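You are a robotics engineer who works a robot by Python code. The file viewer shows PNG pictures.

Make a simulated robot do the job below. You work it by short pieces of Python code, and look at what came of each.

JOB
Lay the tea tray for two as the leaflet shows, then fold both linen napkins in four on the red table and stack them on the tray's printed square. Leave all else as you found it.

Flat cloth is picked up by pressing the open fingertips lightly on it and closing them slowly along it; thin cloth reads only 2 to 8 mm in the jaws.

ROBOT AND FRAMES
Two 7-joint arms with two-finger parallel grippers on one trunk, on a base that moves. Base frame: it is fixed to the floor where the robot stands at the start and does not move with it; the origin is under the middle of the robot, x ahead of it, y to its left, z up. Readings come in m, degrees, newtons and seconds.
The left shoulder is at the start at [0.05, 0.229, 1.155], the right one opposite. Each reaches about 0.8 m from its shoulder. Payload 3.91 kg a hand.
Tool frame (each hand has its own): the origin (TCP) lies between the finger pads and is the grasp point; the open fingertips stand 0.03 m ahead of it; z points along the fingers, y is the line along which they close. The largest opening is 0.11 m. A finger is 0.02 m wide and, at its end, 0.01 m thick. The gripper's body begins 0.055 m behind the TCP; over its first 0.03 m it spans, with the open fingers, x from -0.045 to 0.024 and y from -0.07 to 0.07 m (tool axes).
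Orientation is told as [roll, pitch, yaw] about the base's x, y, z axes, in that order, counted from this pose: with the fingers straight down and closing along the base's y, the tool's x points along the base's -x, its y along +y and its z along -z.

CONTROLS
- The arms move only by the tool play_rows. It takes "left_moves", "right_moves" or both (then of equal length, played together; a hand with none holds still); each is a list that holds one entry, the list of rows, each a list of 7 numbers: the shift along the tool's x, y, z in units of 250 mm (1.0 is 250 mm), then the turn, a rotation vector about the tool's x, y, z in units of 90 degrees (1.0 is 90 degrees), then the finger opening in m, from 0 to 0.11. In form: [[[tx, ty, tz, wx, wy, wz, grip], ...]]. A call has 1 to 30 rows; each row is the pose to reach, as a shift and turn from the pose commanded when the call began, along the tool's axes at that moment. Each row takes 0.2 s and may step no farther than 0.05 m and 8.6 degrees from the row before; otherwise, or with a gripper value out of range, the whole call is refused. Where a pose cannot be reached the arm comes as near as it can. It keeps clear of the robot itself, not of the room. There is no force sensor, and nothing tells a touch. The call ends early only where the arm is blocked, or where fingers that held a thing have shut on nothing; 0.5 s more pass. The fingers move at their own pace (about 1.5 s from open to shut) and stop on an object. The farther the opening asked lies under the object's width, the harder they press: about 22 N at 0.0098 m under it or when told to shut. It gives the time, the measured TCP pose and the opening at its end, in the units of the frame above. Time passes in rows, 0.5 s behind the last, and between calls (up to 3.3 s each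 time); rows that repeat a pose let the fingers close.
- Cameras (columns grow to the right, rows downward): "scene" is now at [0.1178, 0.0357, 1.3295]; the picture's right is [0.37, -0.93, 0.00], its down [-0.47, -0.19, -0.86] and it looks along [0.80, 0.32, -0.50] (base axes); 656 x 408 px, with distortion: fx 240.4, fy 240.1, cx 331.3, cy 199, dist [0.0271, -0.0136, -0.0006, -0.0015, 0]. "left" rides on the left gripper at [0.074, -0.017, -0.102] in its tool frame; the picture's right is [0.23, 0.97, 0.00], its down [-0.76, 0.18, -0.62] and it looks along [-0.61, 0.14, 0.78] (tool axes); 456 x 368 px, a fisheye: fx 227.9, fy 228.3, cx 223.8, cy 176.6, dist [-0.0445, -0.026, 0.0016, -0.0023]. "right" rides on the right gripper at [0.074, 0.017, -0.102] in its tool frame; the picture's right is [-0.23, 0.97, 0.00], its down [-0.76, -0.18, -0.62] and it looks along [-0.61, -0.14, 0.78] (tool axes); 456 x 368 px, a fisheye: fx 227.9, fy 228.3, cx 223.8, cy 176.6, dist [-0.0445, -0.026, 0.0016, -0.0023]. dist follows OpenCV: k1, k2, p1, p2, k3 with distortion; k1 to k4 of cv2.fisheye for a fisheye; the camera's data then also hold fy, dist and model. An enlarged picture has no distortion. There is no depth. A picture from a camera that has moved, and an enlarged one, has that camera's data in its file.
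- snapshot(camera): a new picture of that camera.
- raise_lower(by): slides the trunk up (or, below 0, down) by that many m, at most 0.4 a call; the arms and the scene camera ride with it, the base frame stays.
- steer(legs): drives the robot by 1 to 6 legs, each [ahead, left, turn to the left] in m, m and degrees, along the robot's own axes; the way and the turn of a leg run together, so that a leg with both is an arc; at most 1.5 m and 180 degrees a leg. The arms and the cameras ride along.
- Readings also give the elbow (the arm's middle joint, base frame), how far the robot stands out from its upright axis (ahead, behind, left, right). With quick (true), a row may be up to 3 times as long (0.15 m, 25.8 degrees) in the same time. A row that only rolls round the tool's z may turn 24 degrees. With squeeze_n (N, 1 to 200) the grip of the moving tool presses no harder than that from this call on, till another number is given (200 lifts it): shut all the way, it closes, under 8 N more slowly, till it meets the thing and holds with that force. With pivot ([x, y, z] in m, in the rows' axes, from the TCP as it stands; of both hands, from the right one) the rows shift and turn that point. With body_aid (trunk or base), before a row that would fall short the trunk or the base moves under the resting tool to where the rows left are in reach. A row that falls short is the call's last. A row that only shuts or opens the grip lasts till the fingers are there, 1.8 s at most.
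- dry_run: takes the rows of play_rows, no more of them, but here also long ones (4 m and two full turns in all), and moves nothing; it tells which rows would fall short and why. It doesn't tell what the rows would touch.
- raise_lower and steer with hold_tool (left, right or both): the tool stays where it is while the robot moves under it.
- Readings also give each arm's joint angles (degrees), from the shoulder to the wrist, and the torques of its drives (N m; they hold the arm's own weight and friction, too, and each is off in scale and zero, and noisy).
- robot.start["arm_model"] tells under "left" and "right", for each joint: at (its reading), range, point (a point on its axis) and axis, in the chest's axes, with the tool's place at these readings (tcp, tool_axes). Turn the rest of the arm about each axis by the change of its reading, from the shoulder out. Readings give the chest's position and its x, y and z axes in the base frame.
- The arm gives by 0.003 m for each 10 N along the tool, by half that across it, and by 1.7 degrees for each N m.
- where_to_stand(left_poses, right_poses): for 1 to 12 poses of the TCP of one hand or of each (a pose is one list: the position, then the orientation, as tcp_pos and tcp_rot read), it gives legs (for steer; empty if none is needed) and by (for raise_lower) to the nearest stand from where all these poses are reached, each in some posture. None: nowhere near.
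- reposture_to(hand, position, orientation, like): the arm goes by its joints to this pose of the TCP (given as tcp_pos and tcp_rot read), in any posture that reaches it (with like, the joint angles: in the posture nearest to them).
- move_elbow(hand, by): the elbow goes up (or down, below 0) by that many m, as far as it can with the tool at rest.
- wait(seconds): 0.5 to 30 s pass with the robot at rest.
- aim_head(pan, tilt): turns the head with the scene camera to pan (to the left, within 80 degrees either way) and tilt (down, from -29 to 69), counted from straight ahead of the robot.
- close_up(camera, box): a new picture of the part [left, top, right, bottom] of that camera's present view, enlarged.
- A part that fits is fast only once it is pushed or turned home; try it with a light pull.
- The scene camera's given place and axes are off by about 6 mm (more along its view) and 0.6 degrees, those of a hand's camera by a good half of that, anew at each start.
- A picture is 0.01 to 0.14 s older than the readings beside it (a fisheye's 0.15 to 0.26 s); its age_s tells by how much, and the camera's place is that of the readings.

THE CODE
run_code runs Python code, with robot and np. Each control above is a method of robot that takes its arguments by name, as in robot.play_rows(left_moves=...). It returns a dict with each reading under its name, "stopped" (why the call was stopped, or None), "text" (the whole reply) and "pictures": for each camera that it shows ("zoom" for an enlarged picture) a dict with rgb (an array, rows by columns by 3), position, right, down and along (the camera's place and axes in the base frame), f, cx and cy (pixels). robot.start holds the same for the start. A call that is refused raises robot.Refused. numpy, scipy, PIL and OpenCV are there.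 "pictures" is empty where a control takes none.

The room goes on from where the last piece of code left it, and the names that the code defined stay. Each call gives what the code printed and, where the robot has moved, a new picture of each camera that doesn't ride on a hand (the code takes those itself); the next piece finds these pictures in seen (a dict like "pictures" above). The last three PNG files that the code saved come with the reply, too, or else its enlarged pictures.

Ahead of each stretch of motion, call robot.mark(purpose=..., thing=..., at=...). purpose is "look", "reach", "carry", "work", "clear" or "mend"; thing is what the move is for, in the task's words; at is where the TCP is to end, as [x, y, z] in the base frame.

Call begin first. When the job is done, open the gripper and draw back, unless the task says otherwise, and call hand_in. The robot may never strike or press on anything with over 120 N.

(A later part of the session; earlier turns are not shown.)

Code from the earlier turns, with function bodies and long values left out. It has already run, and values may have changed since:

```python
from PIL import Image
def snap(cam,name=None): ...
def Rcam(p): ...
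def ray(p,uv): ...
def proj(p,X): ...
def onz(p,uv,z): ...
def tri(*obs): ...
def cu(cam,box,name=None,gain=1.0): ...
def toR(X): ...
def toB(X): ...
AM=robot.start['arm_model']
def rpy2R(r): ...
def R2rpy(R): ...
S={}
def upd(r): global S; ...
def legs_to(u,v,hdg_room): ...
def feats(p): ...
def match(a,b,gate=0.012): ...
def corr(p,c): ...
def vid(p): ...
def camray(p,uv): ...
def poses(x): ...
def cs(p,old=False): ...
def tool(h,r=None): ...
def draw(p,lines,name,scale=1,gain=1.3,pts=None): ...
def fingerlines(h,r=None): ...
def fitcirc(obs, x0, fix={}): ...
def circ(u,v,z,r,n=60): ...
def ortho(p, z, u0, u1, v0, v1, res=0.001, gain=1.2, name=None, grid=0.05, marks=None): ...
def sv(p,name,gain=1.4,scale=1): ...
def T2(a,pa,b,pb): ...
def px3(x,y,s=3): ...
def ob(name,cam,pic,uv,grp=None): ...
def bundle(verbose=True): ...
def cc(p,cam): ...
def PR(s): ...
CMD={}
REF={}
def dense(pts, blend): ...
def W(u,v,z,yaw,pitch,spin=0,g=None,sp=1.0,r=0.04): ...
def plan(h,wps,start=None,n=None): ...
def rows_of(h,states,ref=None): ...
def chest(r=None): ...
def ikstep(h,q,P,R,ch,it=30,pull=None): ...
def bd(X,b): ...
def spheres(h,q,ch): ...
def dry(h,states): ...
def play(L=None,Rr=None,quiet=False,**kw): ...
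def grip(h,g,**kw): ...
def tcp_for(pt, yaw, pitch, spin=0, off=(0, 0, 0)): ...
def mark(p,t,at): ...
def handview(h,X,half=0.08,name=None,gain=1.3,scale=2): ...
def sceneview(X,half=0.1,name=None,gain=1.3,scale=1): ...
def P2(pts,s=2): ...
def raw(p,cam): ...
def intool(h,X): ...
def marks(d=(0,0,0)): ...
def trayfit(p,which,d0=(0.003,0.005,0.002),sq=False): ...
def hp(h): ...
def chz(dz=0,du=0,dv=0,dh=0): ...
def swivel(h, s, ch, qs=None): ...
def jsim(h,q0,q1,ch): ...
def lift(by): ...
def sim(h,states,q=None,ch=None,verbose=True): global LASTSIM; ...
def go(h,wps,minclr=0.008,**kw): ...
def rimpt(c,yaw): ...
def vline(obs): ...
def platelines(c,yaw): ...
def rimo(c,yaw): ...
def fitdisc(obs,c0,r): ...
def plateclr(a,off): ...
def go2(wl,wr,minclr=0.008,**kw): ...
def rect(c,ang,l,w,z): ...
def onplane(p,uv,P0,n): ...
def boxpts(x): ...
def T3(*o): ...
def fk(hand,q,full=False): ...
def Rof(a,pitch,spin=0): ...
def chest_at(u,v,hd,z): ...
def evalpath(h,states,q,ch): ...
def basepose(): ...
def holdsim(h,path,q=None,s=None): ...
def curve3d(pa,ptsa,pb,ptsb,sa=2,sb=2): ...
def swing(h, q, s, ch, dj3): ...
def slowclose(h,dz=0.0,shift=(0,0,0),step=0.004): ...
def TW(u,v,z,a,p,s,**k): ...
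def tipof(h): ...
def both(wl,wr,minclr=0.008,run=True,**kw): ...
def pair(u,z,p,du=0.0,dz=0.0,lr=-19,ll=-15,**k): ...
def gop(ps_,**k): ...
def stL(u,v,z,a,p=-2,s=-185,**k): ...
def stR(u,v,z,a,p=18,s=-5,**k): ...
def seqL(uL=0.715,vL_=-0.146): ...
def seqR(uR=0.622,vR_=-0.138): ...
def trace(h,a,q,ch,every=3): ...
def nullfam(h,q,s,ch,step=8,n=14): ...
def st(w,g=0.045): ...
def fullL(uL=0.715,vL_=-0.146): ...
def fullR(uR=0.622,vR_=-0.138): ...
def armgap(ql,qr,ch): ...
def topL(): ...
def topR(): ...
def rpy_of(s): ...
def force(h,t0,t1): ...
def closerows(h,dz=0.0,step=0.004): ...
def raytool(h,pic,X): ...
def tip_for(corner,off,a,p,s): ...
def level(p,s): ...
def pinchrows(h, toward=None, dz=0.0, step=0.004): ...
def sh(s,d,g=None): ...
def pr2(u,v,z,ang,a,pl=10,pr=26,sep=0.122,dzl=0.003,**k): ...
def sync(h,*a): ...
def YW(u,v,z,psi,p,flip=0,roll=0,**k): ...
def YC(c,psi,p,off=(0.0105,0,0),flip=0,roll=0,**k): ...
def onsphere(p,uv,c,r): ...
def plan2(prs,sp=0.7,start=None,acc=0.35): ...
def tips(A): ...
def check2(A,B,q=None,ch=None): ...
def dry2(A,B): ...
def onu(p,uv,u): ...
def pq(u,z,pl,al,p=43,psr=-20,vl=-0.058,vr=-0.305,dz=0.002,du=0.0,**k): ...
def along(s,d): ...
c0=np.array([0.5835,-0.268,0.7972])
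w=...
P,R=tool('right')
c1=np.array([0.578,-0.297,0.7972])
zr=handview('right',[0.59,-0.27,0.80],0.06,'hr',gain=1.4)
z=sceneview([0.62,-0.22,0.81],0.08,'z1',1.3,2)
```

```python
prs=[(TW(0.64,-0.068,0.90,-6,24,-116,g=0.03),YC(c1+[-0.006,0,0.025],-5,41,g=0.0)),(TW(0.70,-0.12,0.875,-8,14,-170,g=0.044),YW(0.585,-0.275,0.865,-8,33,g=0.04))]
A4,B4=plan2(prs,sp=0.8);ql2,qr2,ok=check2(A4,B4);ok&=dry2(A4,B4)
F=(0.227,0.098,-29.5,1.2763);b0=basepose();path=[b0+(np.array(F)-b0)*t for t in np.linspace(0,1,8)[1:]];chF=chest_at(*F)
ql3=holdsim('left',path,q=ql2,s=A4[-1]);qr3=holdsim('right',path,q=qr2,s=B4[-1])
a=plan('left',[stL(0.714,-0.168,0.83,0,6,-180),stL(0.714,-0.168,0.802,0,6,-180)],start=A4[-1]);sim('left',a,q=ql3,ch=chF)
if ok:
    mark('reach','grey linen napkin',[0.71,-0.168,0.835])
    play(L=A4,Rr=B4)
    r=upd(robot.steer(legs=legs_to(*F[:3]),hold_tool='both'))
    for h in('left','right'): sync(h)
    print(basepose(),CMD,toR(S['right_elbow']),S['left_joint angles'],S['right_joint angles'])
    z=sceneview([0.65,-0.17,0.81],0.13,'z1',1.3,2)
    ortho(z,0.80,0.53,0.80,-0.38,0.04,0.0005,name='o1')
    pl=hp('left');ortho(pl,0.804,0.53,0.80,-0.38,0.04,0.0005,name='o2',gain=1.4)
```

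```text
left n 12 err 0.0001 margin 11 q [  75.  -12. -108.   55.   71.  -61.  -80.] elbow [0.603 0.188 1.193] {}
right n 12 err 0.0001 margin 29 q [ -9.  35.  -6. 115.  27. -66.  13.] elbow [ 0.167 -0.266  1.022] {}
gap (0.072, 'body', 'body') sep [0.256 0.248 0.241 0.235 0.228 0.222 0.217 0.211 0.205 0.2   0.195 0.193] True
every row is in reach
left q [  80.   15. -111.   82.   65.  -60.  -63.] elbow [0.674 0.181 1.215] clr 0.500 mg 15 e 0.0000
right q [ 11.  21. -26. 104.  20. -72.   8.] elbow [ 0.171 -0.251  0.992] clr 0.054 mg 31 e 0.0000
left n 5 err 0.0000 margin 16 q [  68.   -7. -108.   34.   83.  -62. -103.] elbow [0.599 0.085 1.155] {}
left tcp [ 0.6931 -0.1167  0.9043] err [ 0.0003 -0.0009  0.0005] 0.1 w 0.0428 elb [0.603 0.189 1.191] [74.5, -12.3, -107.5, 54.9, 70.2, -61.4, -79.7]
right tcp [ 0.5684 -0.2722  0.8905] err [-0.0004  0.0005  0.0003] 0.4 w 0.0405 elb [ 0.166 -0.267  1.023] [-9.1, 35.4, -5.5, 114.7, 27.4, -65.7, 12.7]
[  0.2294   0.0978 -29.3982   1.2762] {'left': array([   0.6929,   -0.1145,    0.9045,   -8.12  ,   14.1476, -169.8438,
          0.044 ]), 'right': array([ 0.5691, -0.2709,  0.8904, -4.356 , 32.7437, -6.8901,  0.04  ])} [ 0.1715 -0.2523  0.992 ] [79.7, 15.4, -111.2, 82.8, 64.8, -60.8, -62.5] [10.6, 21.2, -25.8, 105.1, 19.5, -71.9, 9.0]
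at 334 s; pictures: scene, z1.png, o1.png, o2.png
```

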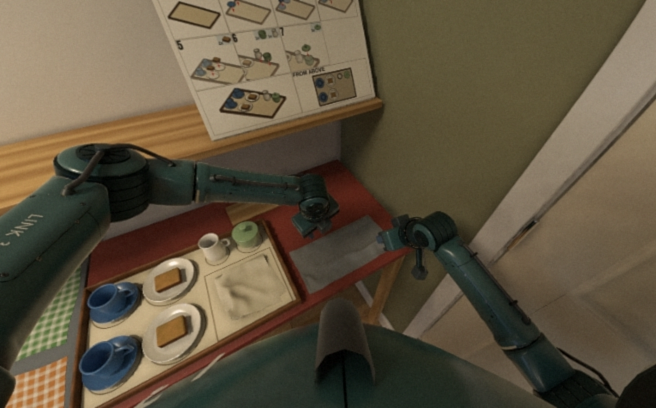

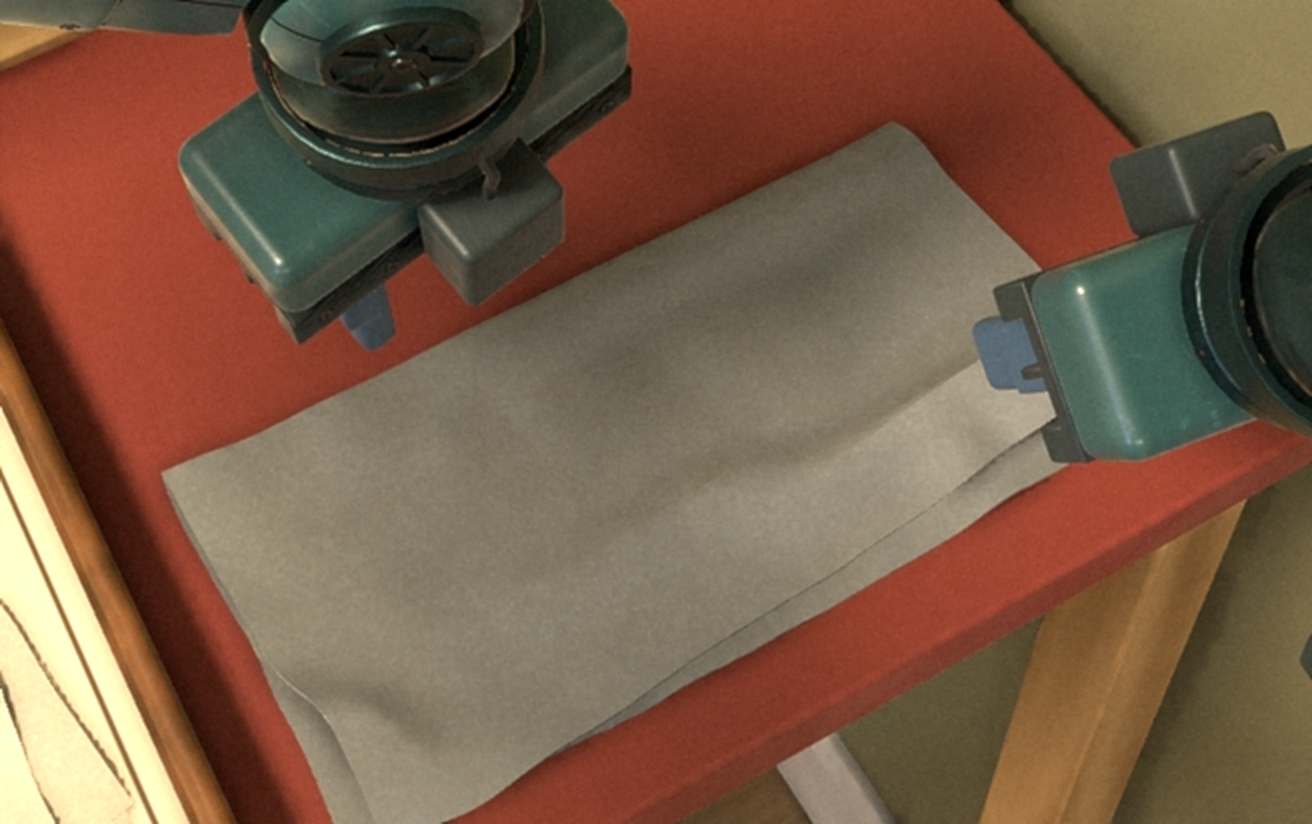

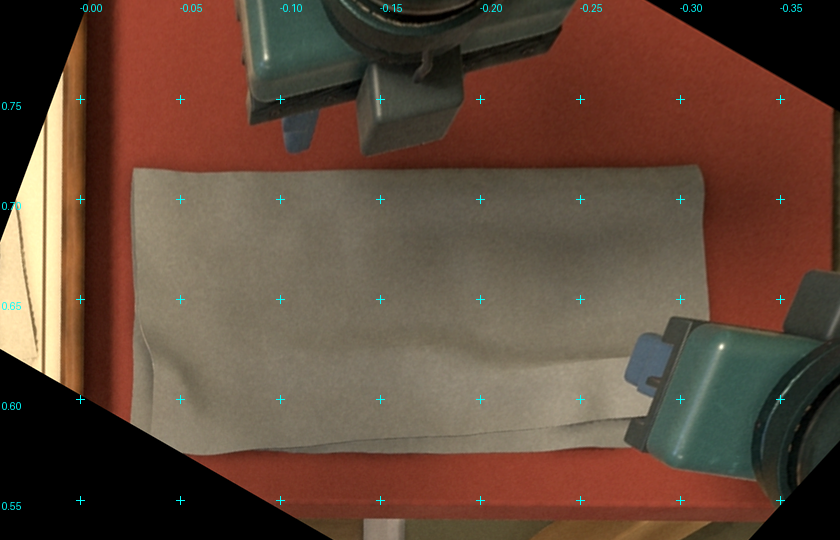

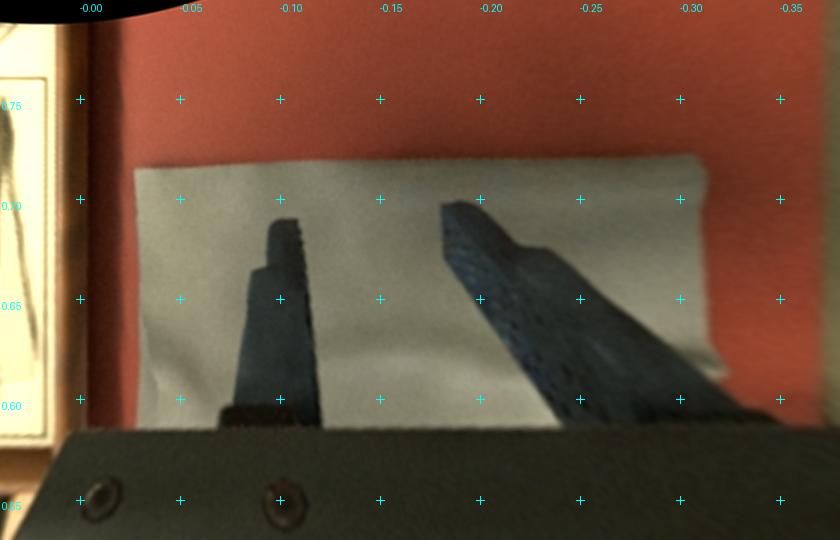

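```python
z=sceneview([0.65,-0.12,0.80],0.2,'s1',1.3,1)
o=ortho(z,0.802,0.53,0.80,-0.36,0.06,0.0005,1.3,'o1')
pl_=hp('left');pr_=hp('right')
im=Image.fromarray(np.clip(np.hstack([pl_['rgb'],pr_['rgb']])*1.3,0,255).astype(np.uint8));im.resize((im.width*2,im.height*2),Image.LANCZOS).save('h.png')
print(tipof('left'),tipof('right'),S['left_joint angles'],S['right_joint angles'])
```

```text
[ 0.7001 -0.1187  0.8757] [ 0.5853 -0.2732  0.8652] [79.7, 15.4, -111.2, 82.8, 64.8, -60.8, -62.5] [10.6, 21.2, -25.8, 105.1, 19.5, -71.9, 9.0]
at 334 s; pictures: s1.png, o1.png, h.png
```

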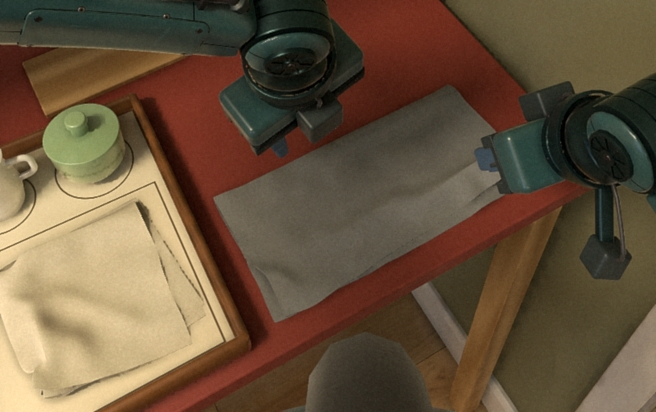

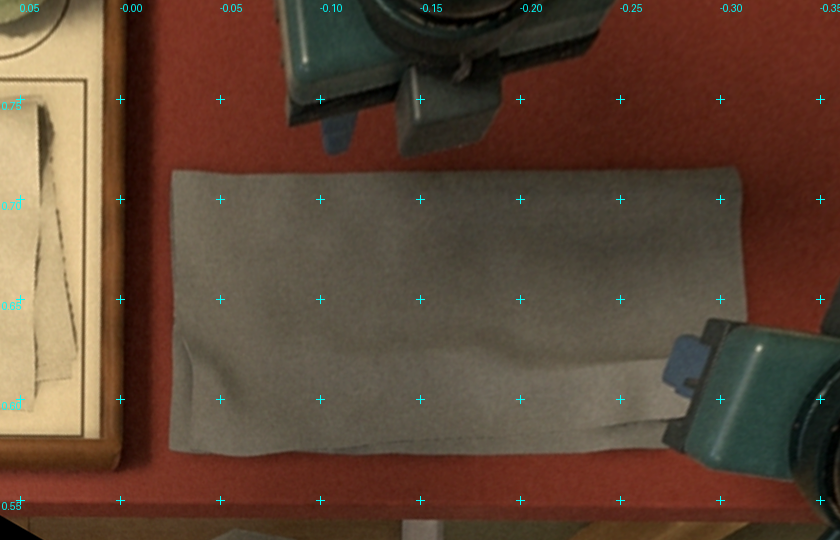

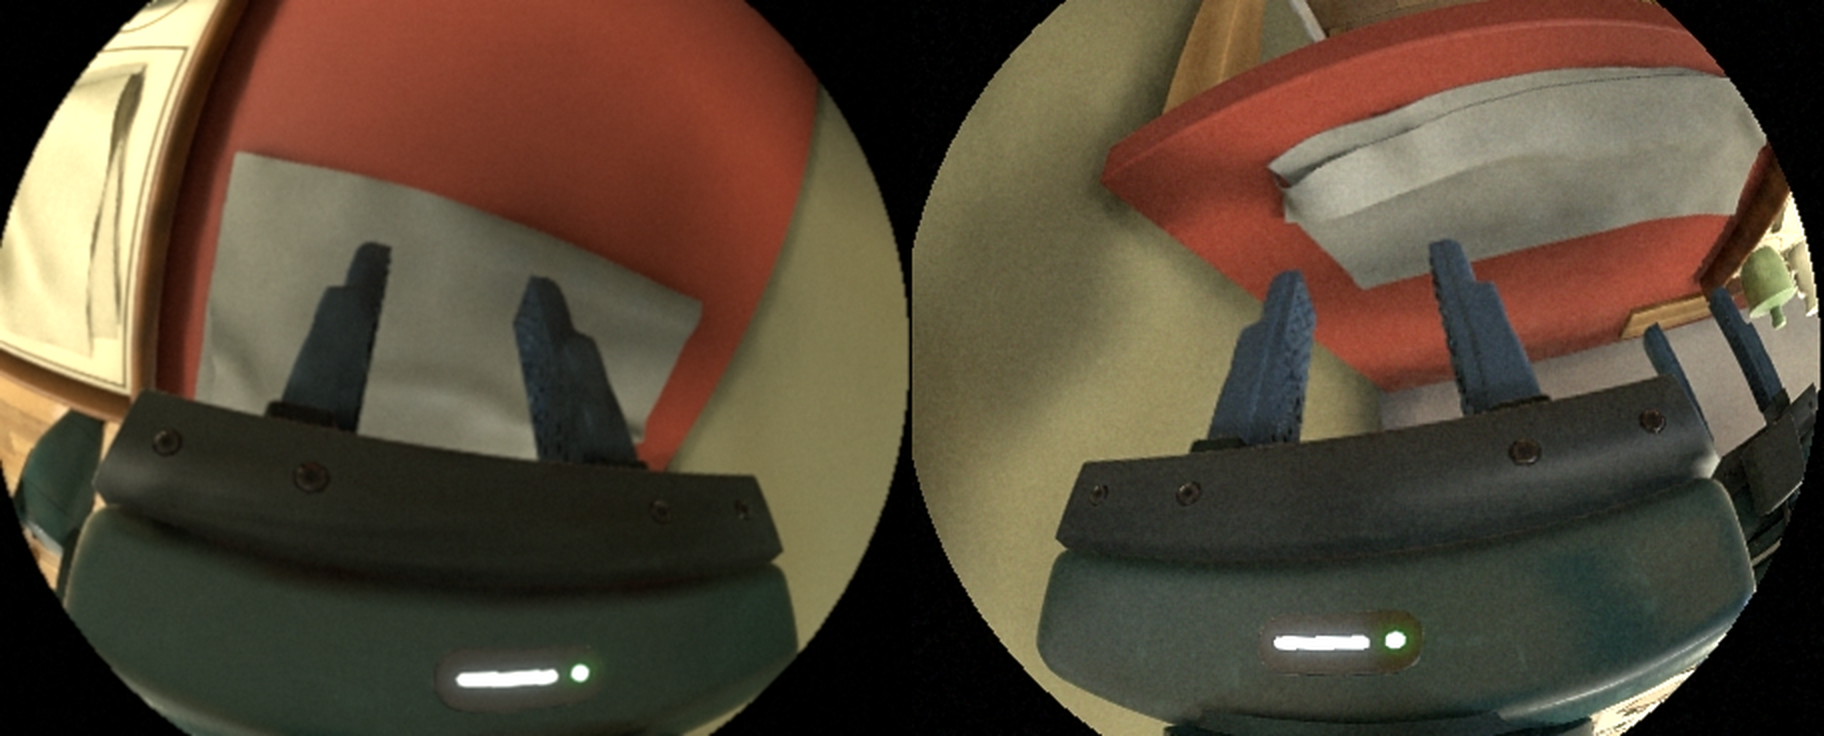

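```python
z=sceneview([0.585,-0.168,0.80],0.055,'s1',1.5,2)
o=ortho(z,0.800,0.55,0.63,-0.25,-0.09,0.00015,1.6,'o1',grid=0.01)
z2=handview('right',[0.585,-0.17,0.80],0.05,'h2',1.3,2)
o=ortho(z2,0.800,0.55,0.63,-0.25,-0.09,0.00015,1.3,'o2',grid=0.01)
```

```text
at 334 s; pictures: o1.png, h2.png, o2.png
```

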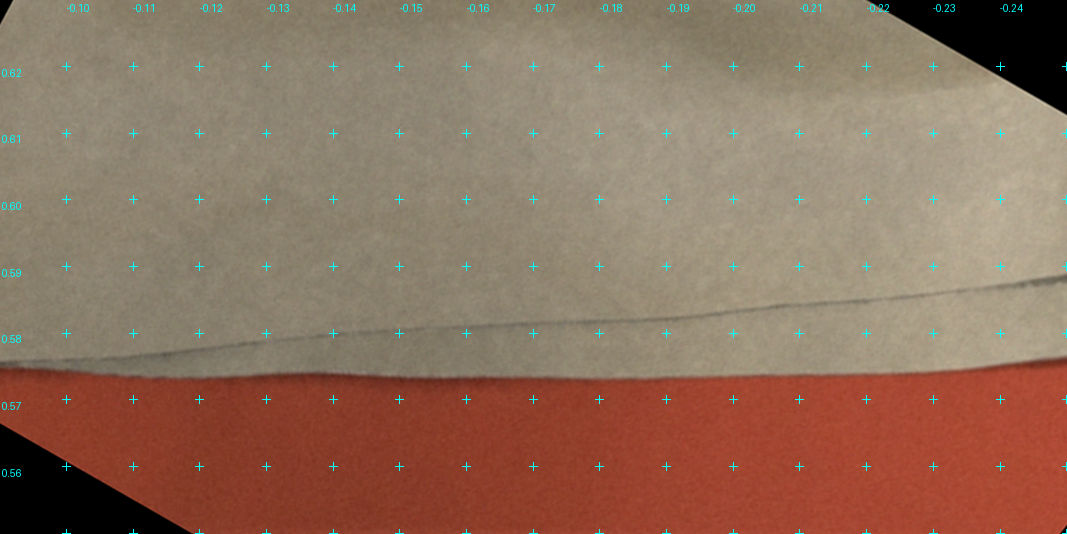

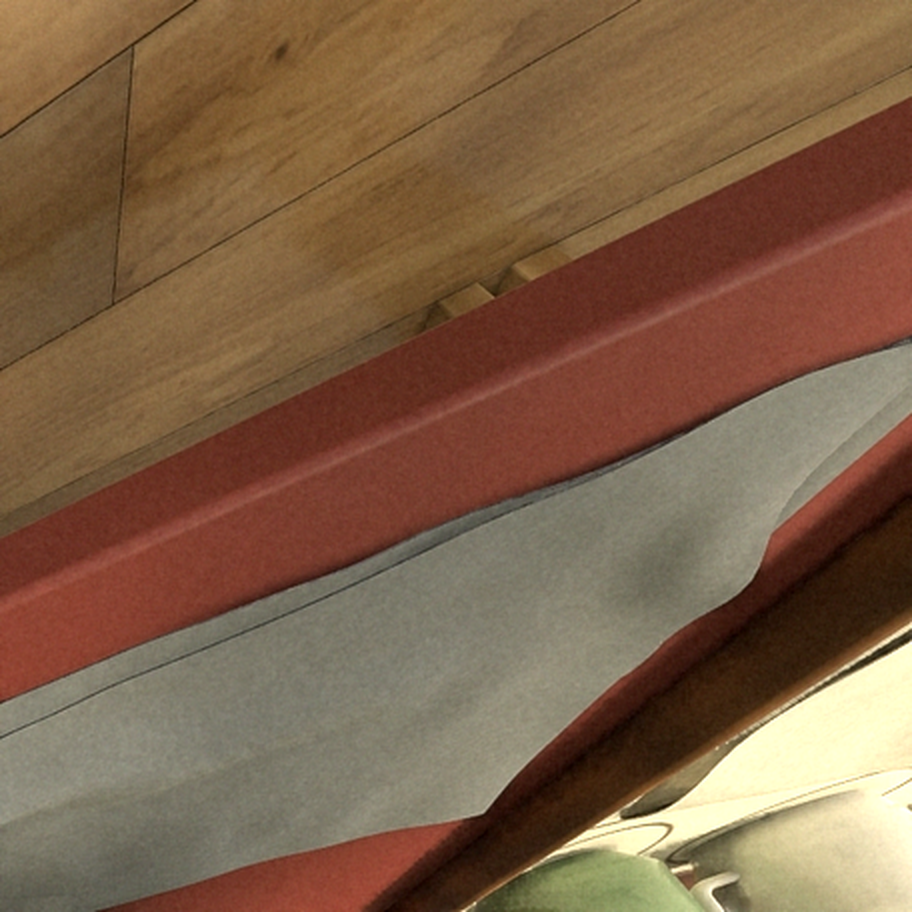

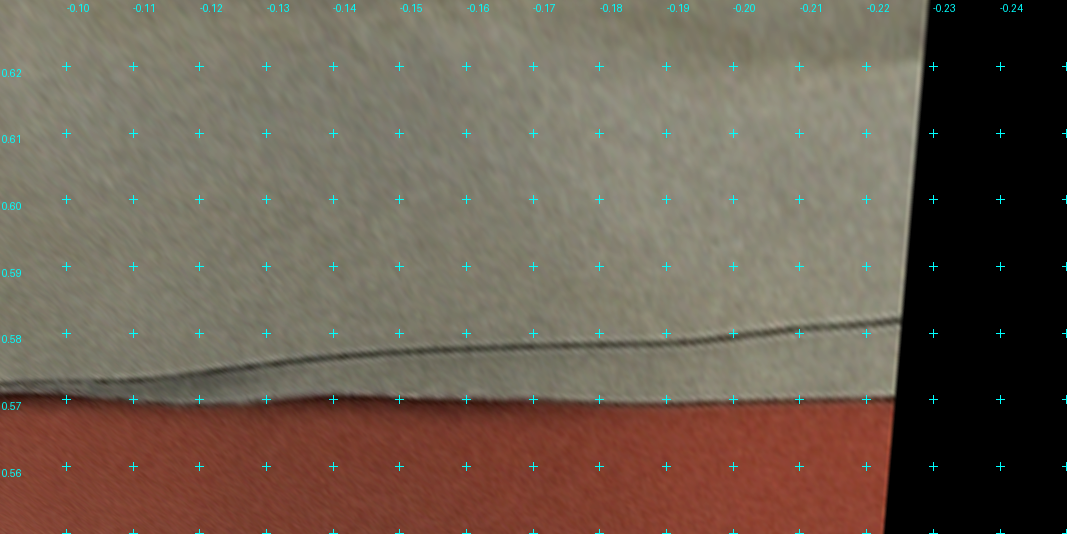

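```python
ch=chest()
hov=st(YC([0.570,-0.168,0.818],0,26),0.040);print(hov)
like=[25,5,-43,93,17,-90,20]
qh,e=ikstep('right',like,*PR(hov),ch);print(qh.round(0),e,spheres('right',qh,ch)[0][1])
jsim('right',S['right_joint angles'],qh,ch)
print(np.array(AM['right']['range']).T)
gR=st(YC([0.574,-0.168,0.7965],0,26),0.0)
gL=st(YC([0.707,-0.168,0.8013],0,7,off=(-0.0108,0,0),flip=-180),0.0);print(gL,gR)
def tipS(s): P,R=PR(s);return toR(P+R@[0,0,0.03])
print(tipS(gL),tipS(gR))
aL=plan('left',[YC([0.707,-0.168,0.8013],0,7,off=(-0.0108,0,0),flip=-180)]);ql=sim('left',aL)
for q0 in (qh,np.array(S['right_joint angles'])):
    qr=ikstep('right',q0,*PR(gR),ch)[0];print('qr',qr.round(0),armgap(ql,qr,ch))
    def pr3(u,v,z,a,pl,pr,sep=0.145,sl=-185,sr=-2,**k): return stL(u+sep/2,v,z+0.003,a,pl,sl,**k),stR(u-sep/2,v,z,a,pr,sr,**k)
    prs=[pr3(0.643,-0.168,0.83,0,8,26,sl=-181,sr=0),pr3(0.638,-0.19,0.895,0,11,26),pr3(0.633,-0.20,0.945,0,13,26),pr3(0.638,-0.16,0.925,-5,12,26),pr3(0.645,-0.105,0.885,-12,10,26),pr3(0.648,-0.065,0.84,-18,8,26),pr3(0.648,-0.04,0.815,-22,8,26)]
    A,B=plan2(prs,start=(gL,gR));check2(A,B,q=(ql,qr));print(evalpath('right',B,qr,ch)[:5],evalpath('left',A,ql,ch)[:5])
```

```text
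[ 0.5663 -0.168   0.8496  0.     26.      0.      0.04  ]
[ 13.  18. -43. 102.  16. -74.  16.] 2.125703296231385e-06 [ 0.1927 -0.2396  0.9888]
    [ 0.57 -0.27  0.89] [ 0.54 -0.07 -0.84] [ 0.17 -0.25  0.99]
    [ 0.57 -0.25  0.88] [ 0.52 -0.05 -0.85] [ 0.18 -0.25  0.99]
    [ 0.57 -0.23  0.87] [ 0.5  -0.04 -0.87] [ 0.18 -0.25  0.99]
    [ 0.57 -0.21  0.86] [ 0.48 -0.02 -0.88] [ 0.18 -0.24  0.99]
    [ 0.57 -0.19  0.86] [ 0.46 -0.01 -0.89] [ 0.19 -0.24  0.99]
    [ 0.57 -0.17  0.85] [ 0.44 -0.   -0.9 ] [ 0.19 -0.24  0.99]
dev 0.003 {('tcp', 'table'): (-0.017, np.float64(1.0))}
[[ -66.  -23. -147.    2. -164. -115. -172.]
 [ 170.  147.  147.  144.  164.  115.  172.]]
[   0.7141   -0.168     0.8324    0.        7.     -180.        0.    ] [ 0.5703 -0.168   0.8281  0.     26.      0.      0.    ]
[ 0.7177 -0.168   0.8026] [ 0.5834 -0.168   0.8011]
left n 5 err 0.0000 margin 16 q [  68.   -7. -108.   35.   82.  -62. -101.] elbow [0.602 0.086 1.155] {}
qr [ 13.  17. -43.  98.  15. -71.  15.] (0.074, 'housing', 'body')
left n 13 err 0.0000 margin 18 q [  72.   35. -113.   90.   59.  -36.  -85.] elbow [0.682 0.292 1.187] {('cam', 'shelf'): (0.021, 5), ('body', 'bowl'): (0.025, 12)}
right n 13 err 0.0000 margin 19 q [ 15.  -2. -67.  90. -20. -91.  43.] elbow [ 0.249 -0.142  0.979] {}
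gap (0.071, 'housing', 'body') sep [0.139 0.145 0.145 0.145 0.145 0.145 0.145 0.145 0.145 0.145 0.145 0.145
 0.145] True
(np.float64(0.0), 19, 6, np.float64(0.049), np.float64(0.152)) (np.float64(0.0), 18, 2, np.float64(0.021), np.float64(0.305))
qr [  9.  13. -37.  98.  12. -72.   9.] (0.074, 'housing', 'body')
left n 13 err 0.0000 margin 18 q [  72.   35. -113.   90.   59.  -36.  -85.] elbow [0.682 0.292 1.187] {('cam', 'shelf'): (0.021, 5), ('body', 'bowl'): (0.025, 12)}
right n 13 err 0.0000 margin 17 q [ 10.  -4. -62.  90. -25. -89.  39.] elbow [ 0.235 -0.122  0.975] {}
gap (0.071, 'housing', 'body') sep [0.139 0.145 0.145 0.145 0.145 0.145 0.145 0.145 0.145 0.145 0.145 0.145
 0.145] True
(np.float64(0.0), 17, 6, np.float64(0.08), np.float64(0.14)) (np.float64(0.0), 18, 2, np.float64(0.021), np.float64(0.305))
at 334 s; pictures: none, as the robot has not moved
```

```python
for q in sorted(nullfam('right',qh,hov,ch,step=6,n=6),key=lambda q:q[2]):
    qr=ikstep('right',q,*PR(gR),ch)[0]
    print(q.round(0),spheres('right',q,ch)[0][1].round(3),evalpath('right',B,qr,ch)[:5],evalpath('right',B,qr,ch)[5].round(0))
aR=np.array([hov,gR]);aLL=np.array([sh(gL,[0,0,0.02]),gL])
A2=np.r_[aLL,A];B2=np.r_[aR,B];dry2(A2,B2)
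```

```text
[ 41.  32. -79. 102.  28. -63.  45.] [ 0.245 -0.344  1.072] (np.float64(0.0), 20, 6, np.float64(-0.065), np.float64(0.199)) [ 39.   2. -93.  90.   6. -95.  69.]
[ 36.  31. -73. 102.  27. -65.  40.] [ 0.234 -0.333  1.057] (np.float64(0.0), 20, 6, np.float64(-0.053), np.float64(0.195)) [ 35.   2. -89.  90.   2. -95.  65.]
[ 31.  30. -67. 102.  25. -67.  36.] [ 0.224 -0.32   1.042] (np.float64(0.0), 20, 6, np.float64(-0.04), np.float64(0.191)) [ 31.   2. -85.  90.  -2. -95.  61.]
[ 26.  28. -61. 102.  23. -69.  31.] [ 0.215 -0.304  1.027] (np.float64(0.0), 20, 6, np.float64(-0.023), np.float64(0.183)) [ 27.   2. -81.  90.  -7. -95.  56.]
[ 22.  25. -55. 102.  21. -71.  27.] [ 0.206 -0.286  1.014] (np.float64(0.0), 20, 6, np.float64(-0.003), np.float64(0.174)) [ 23.   1. -76.  90. -11. -94.  52.]
[ 18.  22. -49. 102.  18. -73.  21.] [ 0.199 -0.264  1.001] (np.float64(0.0), 20, 6, np.float64(0.021), np.float64(0.164)) [ 19.  -0. -72.  90. -16. -93.  48.]
[ 13.  18. -43. 102.  16. -74.  16.] [ 0.193 -0.24   0.989] (np.float64(0.0), 19, 6, np.float64(0.049), np.float64(0.152)) [ 15.  -2. -67.  90. -20. -91.  43.]
[ 10.  14. -37. 102.  13. -76.  10.] [ 0.188 -0.212  0.979] (np.float64(0.0), 17, 6, np.float64(0.08), np.float64(0.14)) [ 10.  -4. -62.  90. -25. -89.  39.]
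[  6.   9. -31. 102.   9. -77.   4.] [ 0.187 -0.183  0.972] (np.float64(0.0), 16, 6, np.float64(0.112), np.float64(0.122)) [  6.  -7. -58.  90. -30. -87.  34.]
[  4.   4. -26. 102.   6. -78.  -2.] [ 0.187 -0.154  0.968] (np.float64(0.0), 13, 2, np.float64(0.126), np.float64(0.1)) [  2. -10. -53.  90. -35. -84.  30.]
[  1.  -2. -21. 102.   3. -78.  -8.] [ 0.19  -0.125  0.967] (np.float64(0.0), 10, 2, np.float64(0.126), np.float64(0.078)) [ -2. -13. -48.  90. -40. -81.  25.]
[ -1.  -7. -17. 102.  -1. -78. -14.] [ 0.196 -0.096  0.969] (np.float64(0.0), 7, 2, np.float64(0.126), np.float64(0.056)) [ -6. -16. -44.  90. -44. -77.  21.]
[ -2. -12. -12. 102.  -4. -78. -20.] [ 0.203 -0.069  0.974] (np.float64(0.0), 3, 2, np.float64(0.126), np.float64(0.034)) [-10. -20. -40.  90. -48. -73.  17.]
every row is in reach
at 334 s; pictures: scene
```

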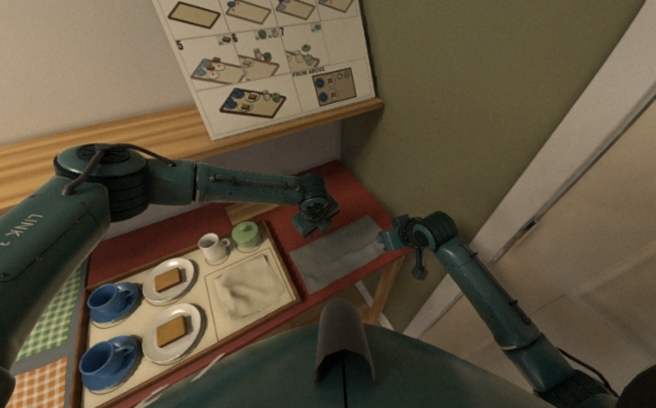

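```python
hov=st(YC([0.567,-0.175,0.832],0,26),0.040)
qh,e=ikstep('right',[17,21,-47,102,18,-73,20],*PR(hov),ch);print(qh.round(0),spheres('right',qh,ch)[0][1])
mark('reach','grey linen napkin',gR)
p_,o_=rpy_of(hov)
r=upd(robot.reposture_to(hand='right',position=p_,orientation=o_,like=[float(x) for x in qh]))
CMD['right']=hov.copy();REF['right']=PR(hov);print(tipof('right'),tipS(hov),S['right_joint angles'],toR(S['right_elbow']))
sync('right');sync('left')
r=both([YC([0.708,-0.166,0.83],0,8,off=(-0.0108,0,0),flip=-180,g=0.042,r=0.02),YC([0.708,-0.168,0.812],0,7,off=(-0.0108,0,0),flip=-180,g=0.042,sp=0.5)],[YC([0.569,-0.168,0.806],0,26,g=0.040,sp=0.5)])
zl=handview('left',[0.715,-0.168,0.803],0.045,'hl',1.3,1);zr=handview('right',[0.578,-0.168,0.80],0.045,'hr',1.3,1)
z=sceneview([0.645,-0.168,0.80],0.1,'s1',1.5,2)
```

```text
[ 17.  22. -46. 105.  19. -75.  20.] [ 0.1954 -0.266   1.001 ]
[ 0.576  -0.175   0.8372] [ 0.5764 -0.175   0.8366] [16.8, 22.0, -45.9, 105.0, 18.8, -75.7, 19.8] [ 0.1947 -0.2643  1.0002]
left n 5 err 0.0000 margin 17 q [  69.   -6. -108.   38.   82.  -63. -100.] elbow [0.609 0.09  1.163] {}
right n 5 err 0.0001 margin 39 q [ 16.  21. -47. 101.  17. -71.  20.] elbow [ 0.195 -0.256  0.996] {}
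right path (np.float64(0.0), 39, 4, np.float64(0.056), np.float64(0.278))
sep [0.14  0.138 0.14  0.141 0.14 ]
left tcp [ 0.7153 -0.1673  0.8428] err [ 0.0002  0.0007 -0.0003] 0.2 w 0.0428 elb [0.609 0.092 1.161] [69.1, -5.3, -107.1, 38.2, 80.6, -63.1, -100.0]
right tcp [ 0.5649 -0.1679  0.8366] err [-0.0004  0.0001 -0.001 ] 0.3 w 0.0405 elb [ 0.194 -0.255  0.995] [15.6, 20.7, -47.0, 100.5, 17.3, -70.9, 19.2]
at 337 s; pictures: scene, hl.png, hr.png, s1.png
```

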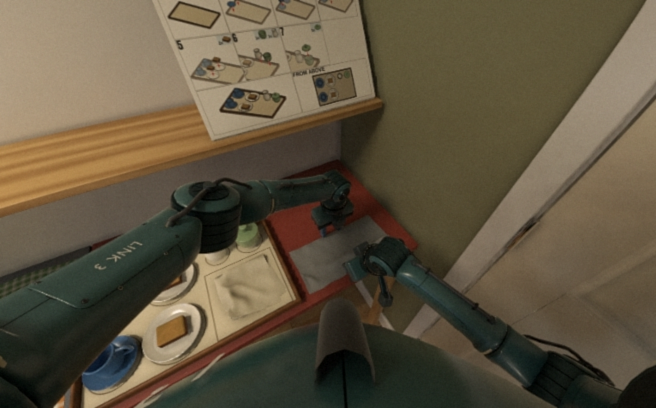

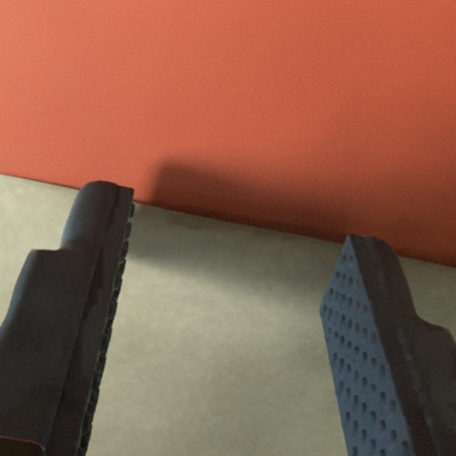

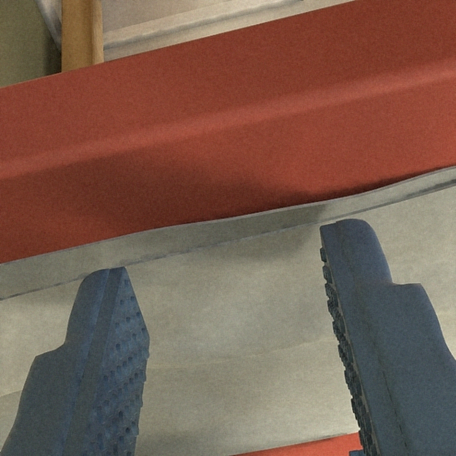

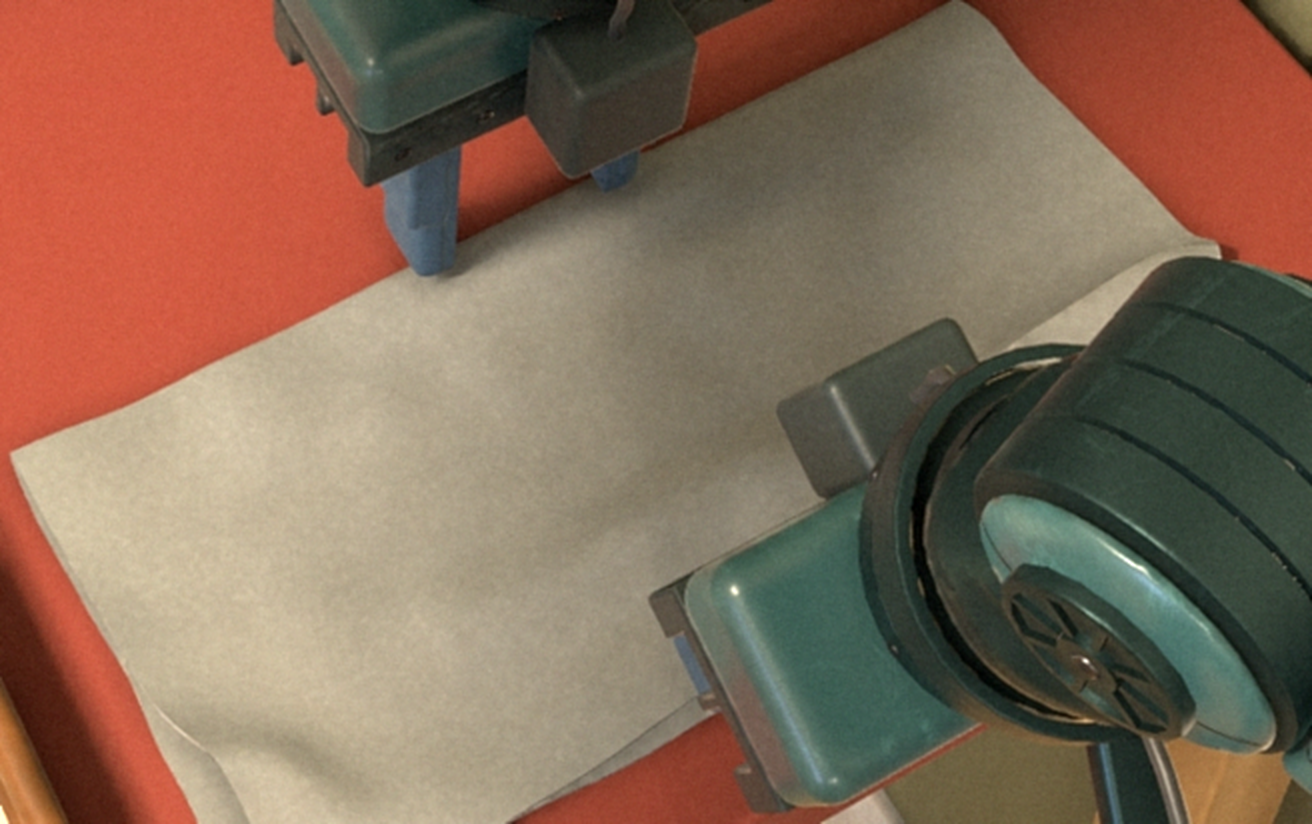

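```python
def corners(h,x):
    P,R=tool(h);w=S[h+'_gripper_width'];return [toR(P+R@[x,s*w/2,0.03]) for s in(1,-1)]
cR=corners('right',0.0105);cL=corners('left',-0.0108);print(cR,cL)
o=ortho(zr,0.7995,0.555,0.61,-0.215,-0.12,0.00012,1.3,'o1',grid=0.01,marks=cR)
o=ortho(zl,0.803,0.685,0.74,-0.215,-0.12,0.00012,1.3,'o2',grid=0.01,marks=cL)
```

```text
[array([ 0.5686, -0.1476,  0.8051]), array([ 0.5688, -0.1881,  0.805 ])] [array([ 0.7083, -0.1888,  0.8117]), array([ 0.7082, -0.146 ,  0.8117])]
at 337 s; pictures: o1.png, o2.png
```

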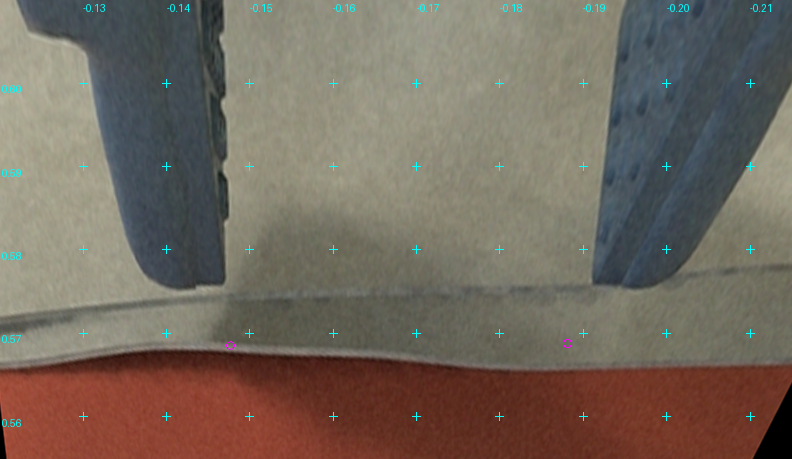

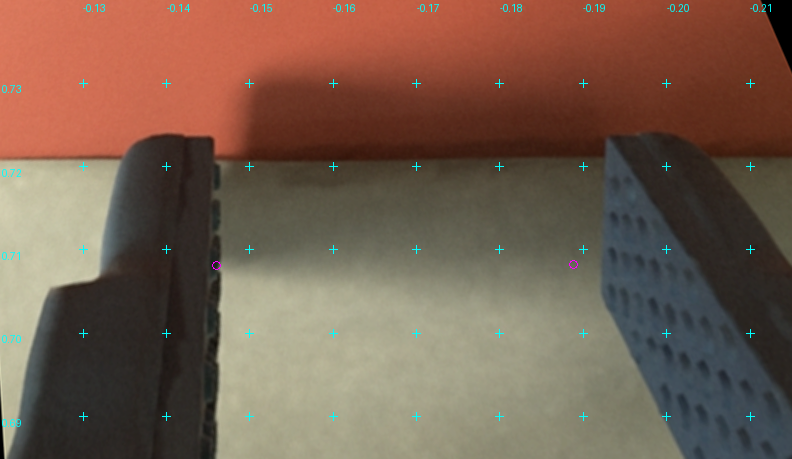

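```python
z=sceneview([0.645,-0.168,0.80],0.135)
o=ortho(z,0.800,0.55,0.76,-0.34,0.0,0.0003,1.2,'o1',grid=0.02)
o=ortho(z,0.810,0.68,0.75,-0.22,-0.11,0.00015,1.4,'o2',grid=0.01,marks=cL)
pl_=hp('left');o=ortho(pl_,0.803,0.55,0.76,-0.34,0.0,0.0003,1.2,'o3',grid=0.02,marks=cL)
```

```text
at 337 s; pictures: o1.png, o2.png, o3.png
```

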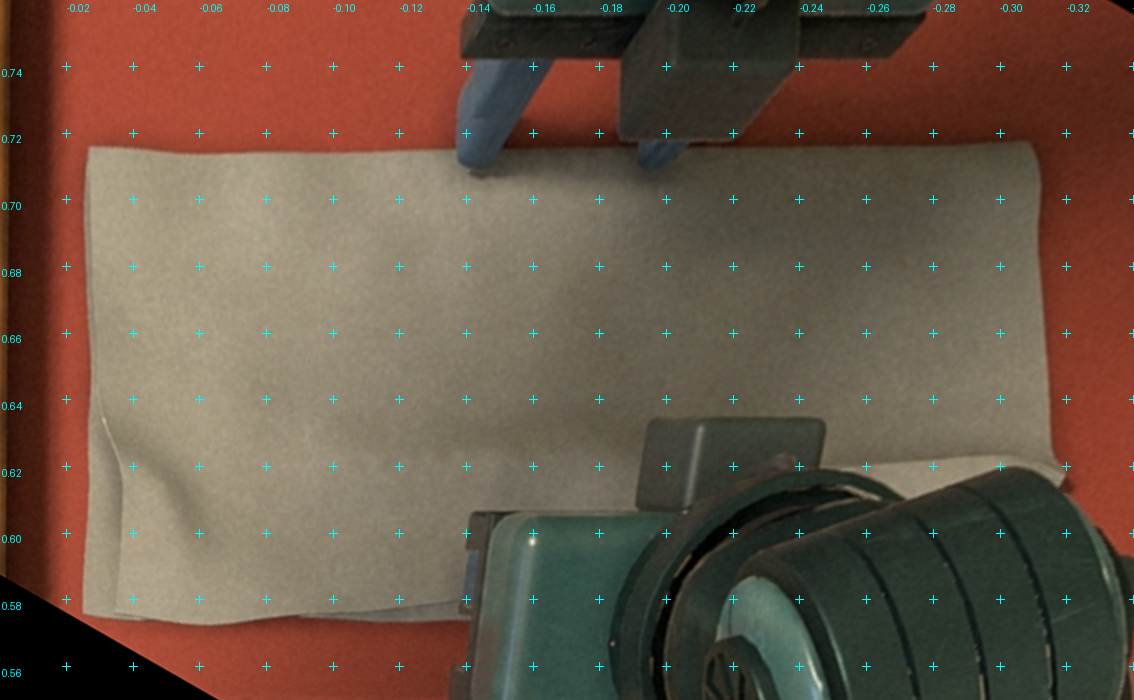

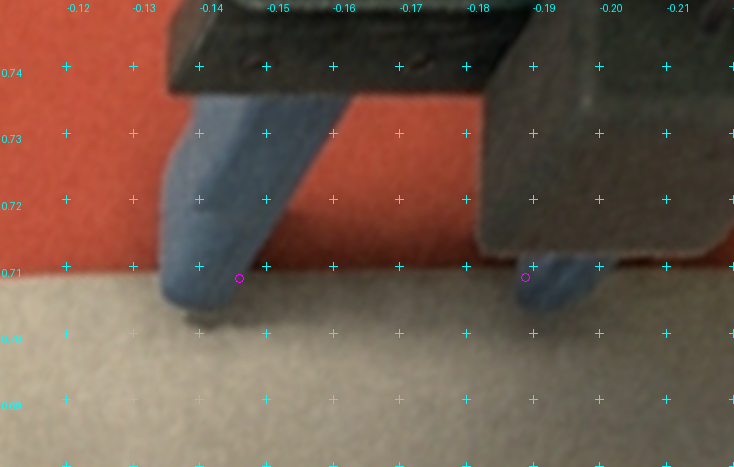

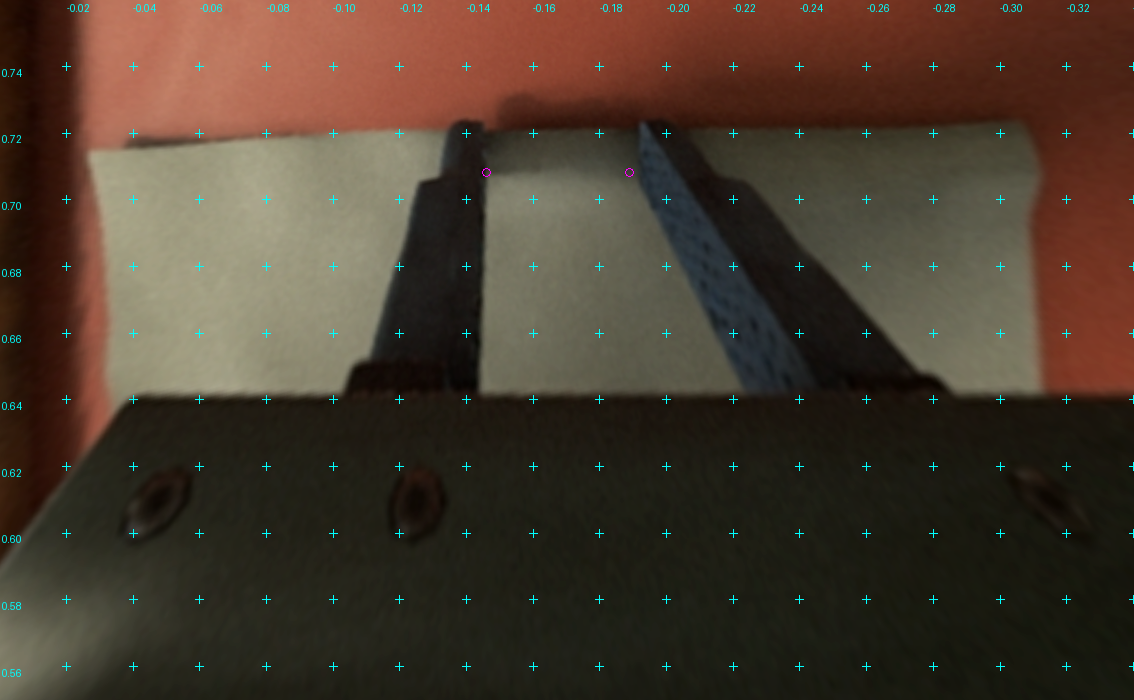

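```python
tl0,tr0=S['left_joint torques'] if 'left_joint torques' in S else None, None
print([k for k in S.keys()])
r=both([YC([0.7088,-0.1685,0.8013],0,7,off=(-0.0108,0,0),flip=-180,g=0.042,sp=0.25)],[YC([0.5695,-0.168,0.801],0,26,g=0.040,sp=0.25,r=0.002),YC([0.5712,-0.168,0.797],0,26,g=0.040,sp=0.25)])
zl=handview('left',[0.715,-0.168,0.803],0.045,'hl',1.3,2);zr=handview('right',[0.578,-0.168,0.80],0.045,'hr',1.3,2)
cR=corners('right',0.0105);cL=corners('left',-0.0108);print(cR,cL)
o=ortho(zr,0.7995,0.555,0.61,-0.215,-0.12,0.00012,1.3,'o1',grid=0.01,marks=cR)
```

```text
['stopped', 'text', 't', 'left_tcp_pos', 'left_tcp_rot', 'left_gripper_width', 'left_joint angles', 'left_joint torques', 'left_elbow', 'right_tcp_pos', 'right_tcp_rot', 'right_gripper_width', 'right_joint angles', 'right_joint torques', 'right_elbow', "left joints allow a turn about the tool's z of", "right joints allow a turn about the tool's z of", 'trunk travel left (down, up)', 'robot x, y, heading', 'stands out', 'chest position', 'chest axes', 'head pan, tilt', 'pictures']
left n 2 err 0.0000 margin 16 q [  67.   -7. -107.   34.   81.  -62. -102.] elbow [0.6   0.085 1.154] {}
right n 2 err 0.0000 margin 43 q [ 16.  20. -47.  99.  17. -70.  19.] elbow [ 0.196 -0.253  0.994] {}
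right path (np.float64(0.0), 43, 2, np.float64(0.065), np.float64(0.276))
sep [0.14  0.139]
left tcp [ 0.7162 -0.1678  0.8335] err [0.0003 0.0007 0.0011] 0.4 w 0.0428 elb [0.602 0.086 1.154] [67.6, -6.8, -106.8, 34.5, 80.4, -62.2, -101.8]
right tcp [ 0.5679 -0.1676  0.83  ] err [0.0004 0.0004 0.0014] 0.3 w 0.0405 elb [ 0.196 -0.253  0.995] [15.7, 20.1, -47.2, 98.7, 16.9, -69.6, 19.0]
[array([ 0.5717, -0.1474,  0.7984]), array([ 0.5718, -0.1879,  0.7984])] [array([ 0.7093, -0.1894,  0.8025]), array([ 0.7091, -0.1466,  0.8023])]
at 338 s; pictures: scene, hl.png, hr.png, o1.png
```

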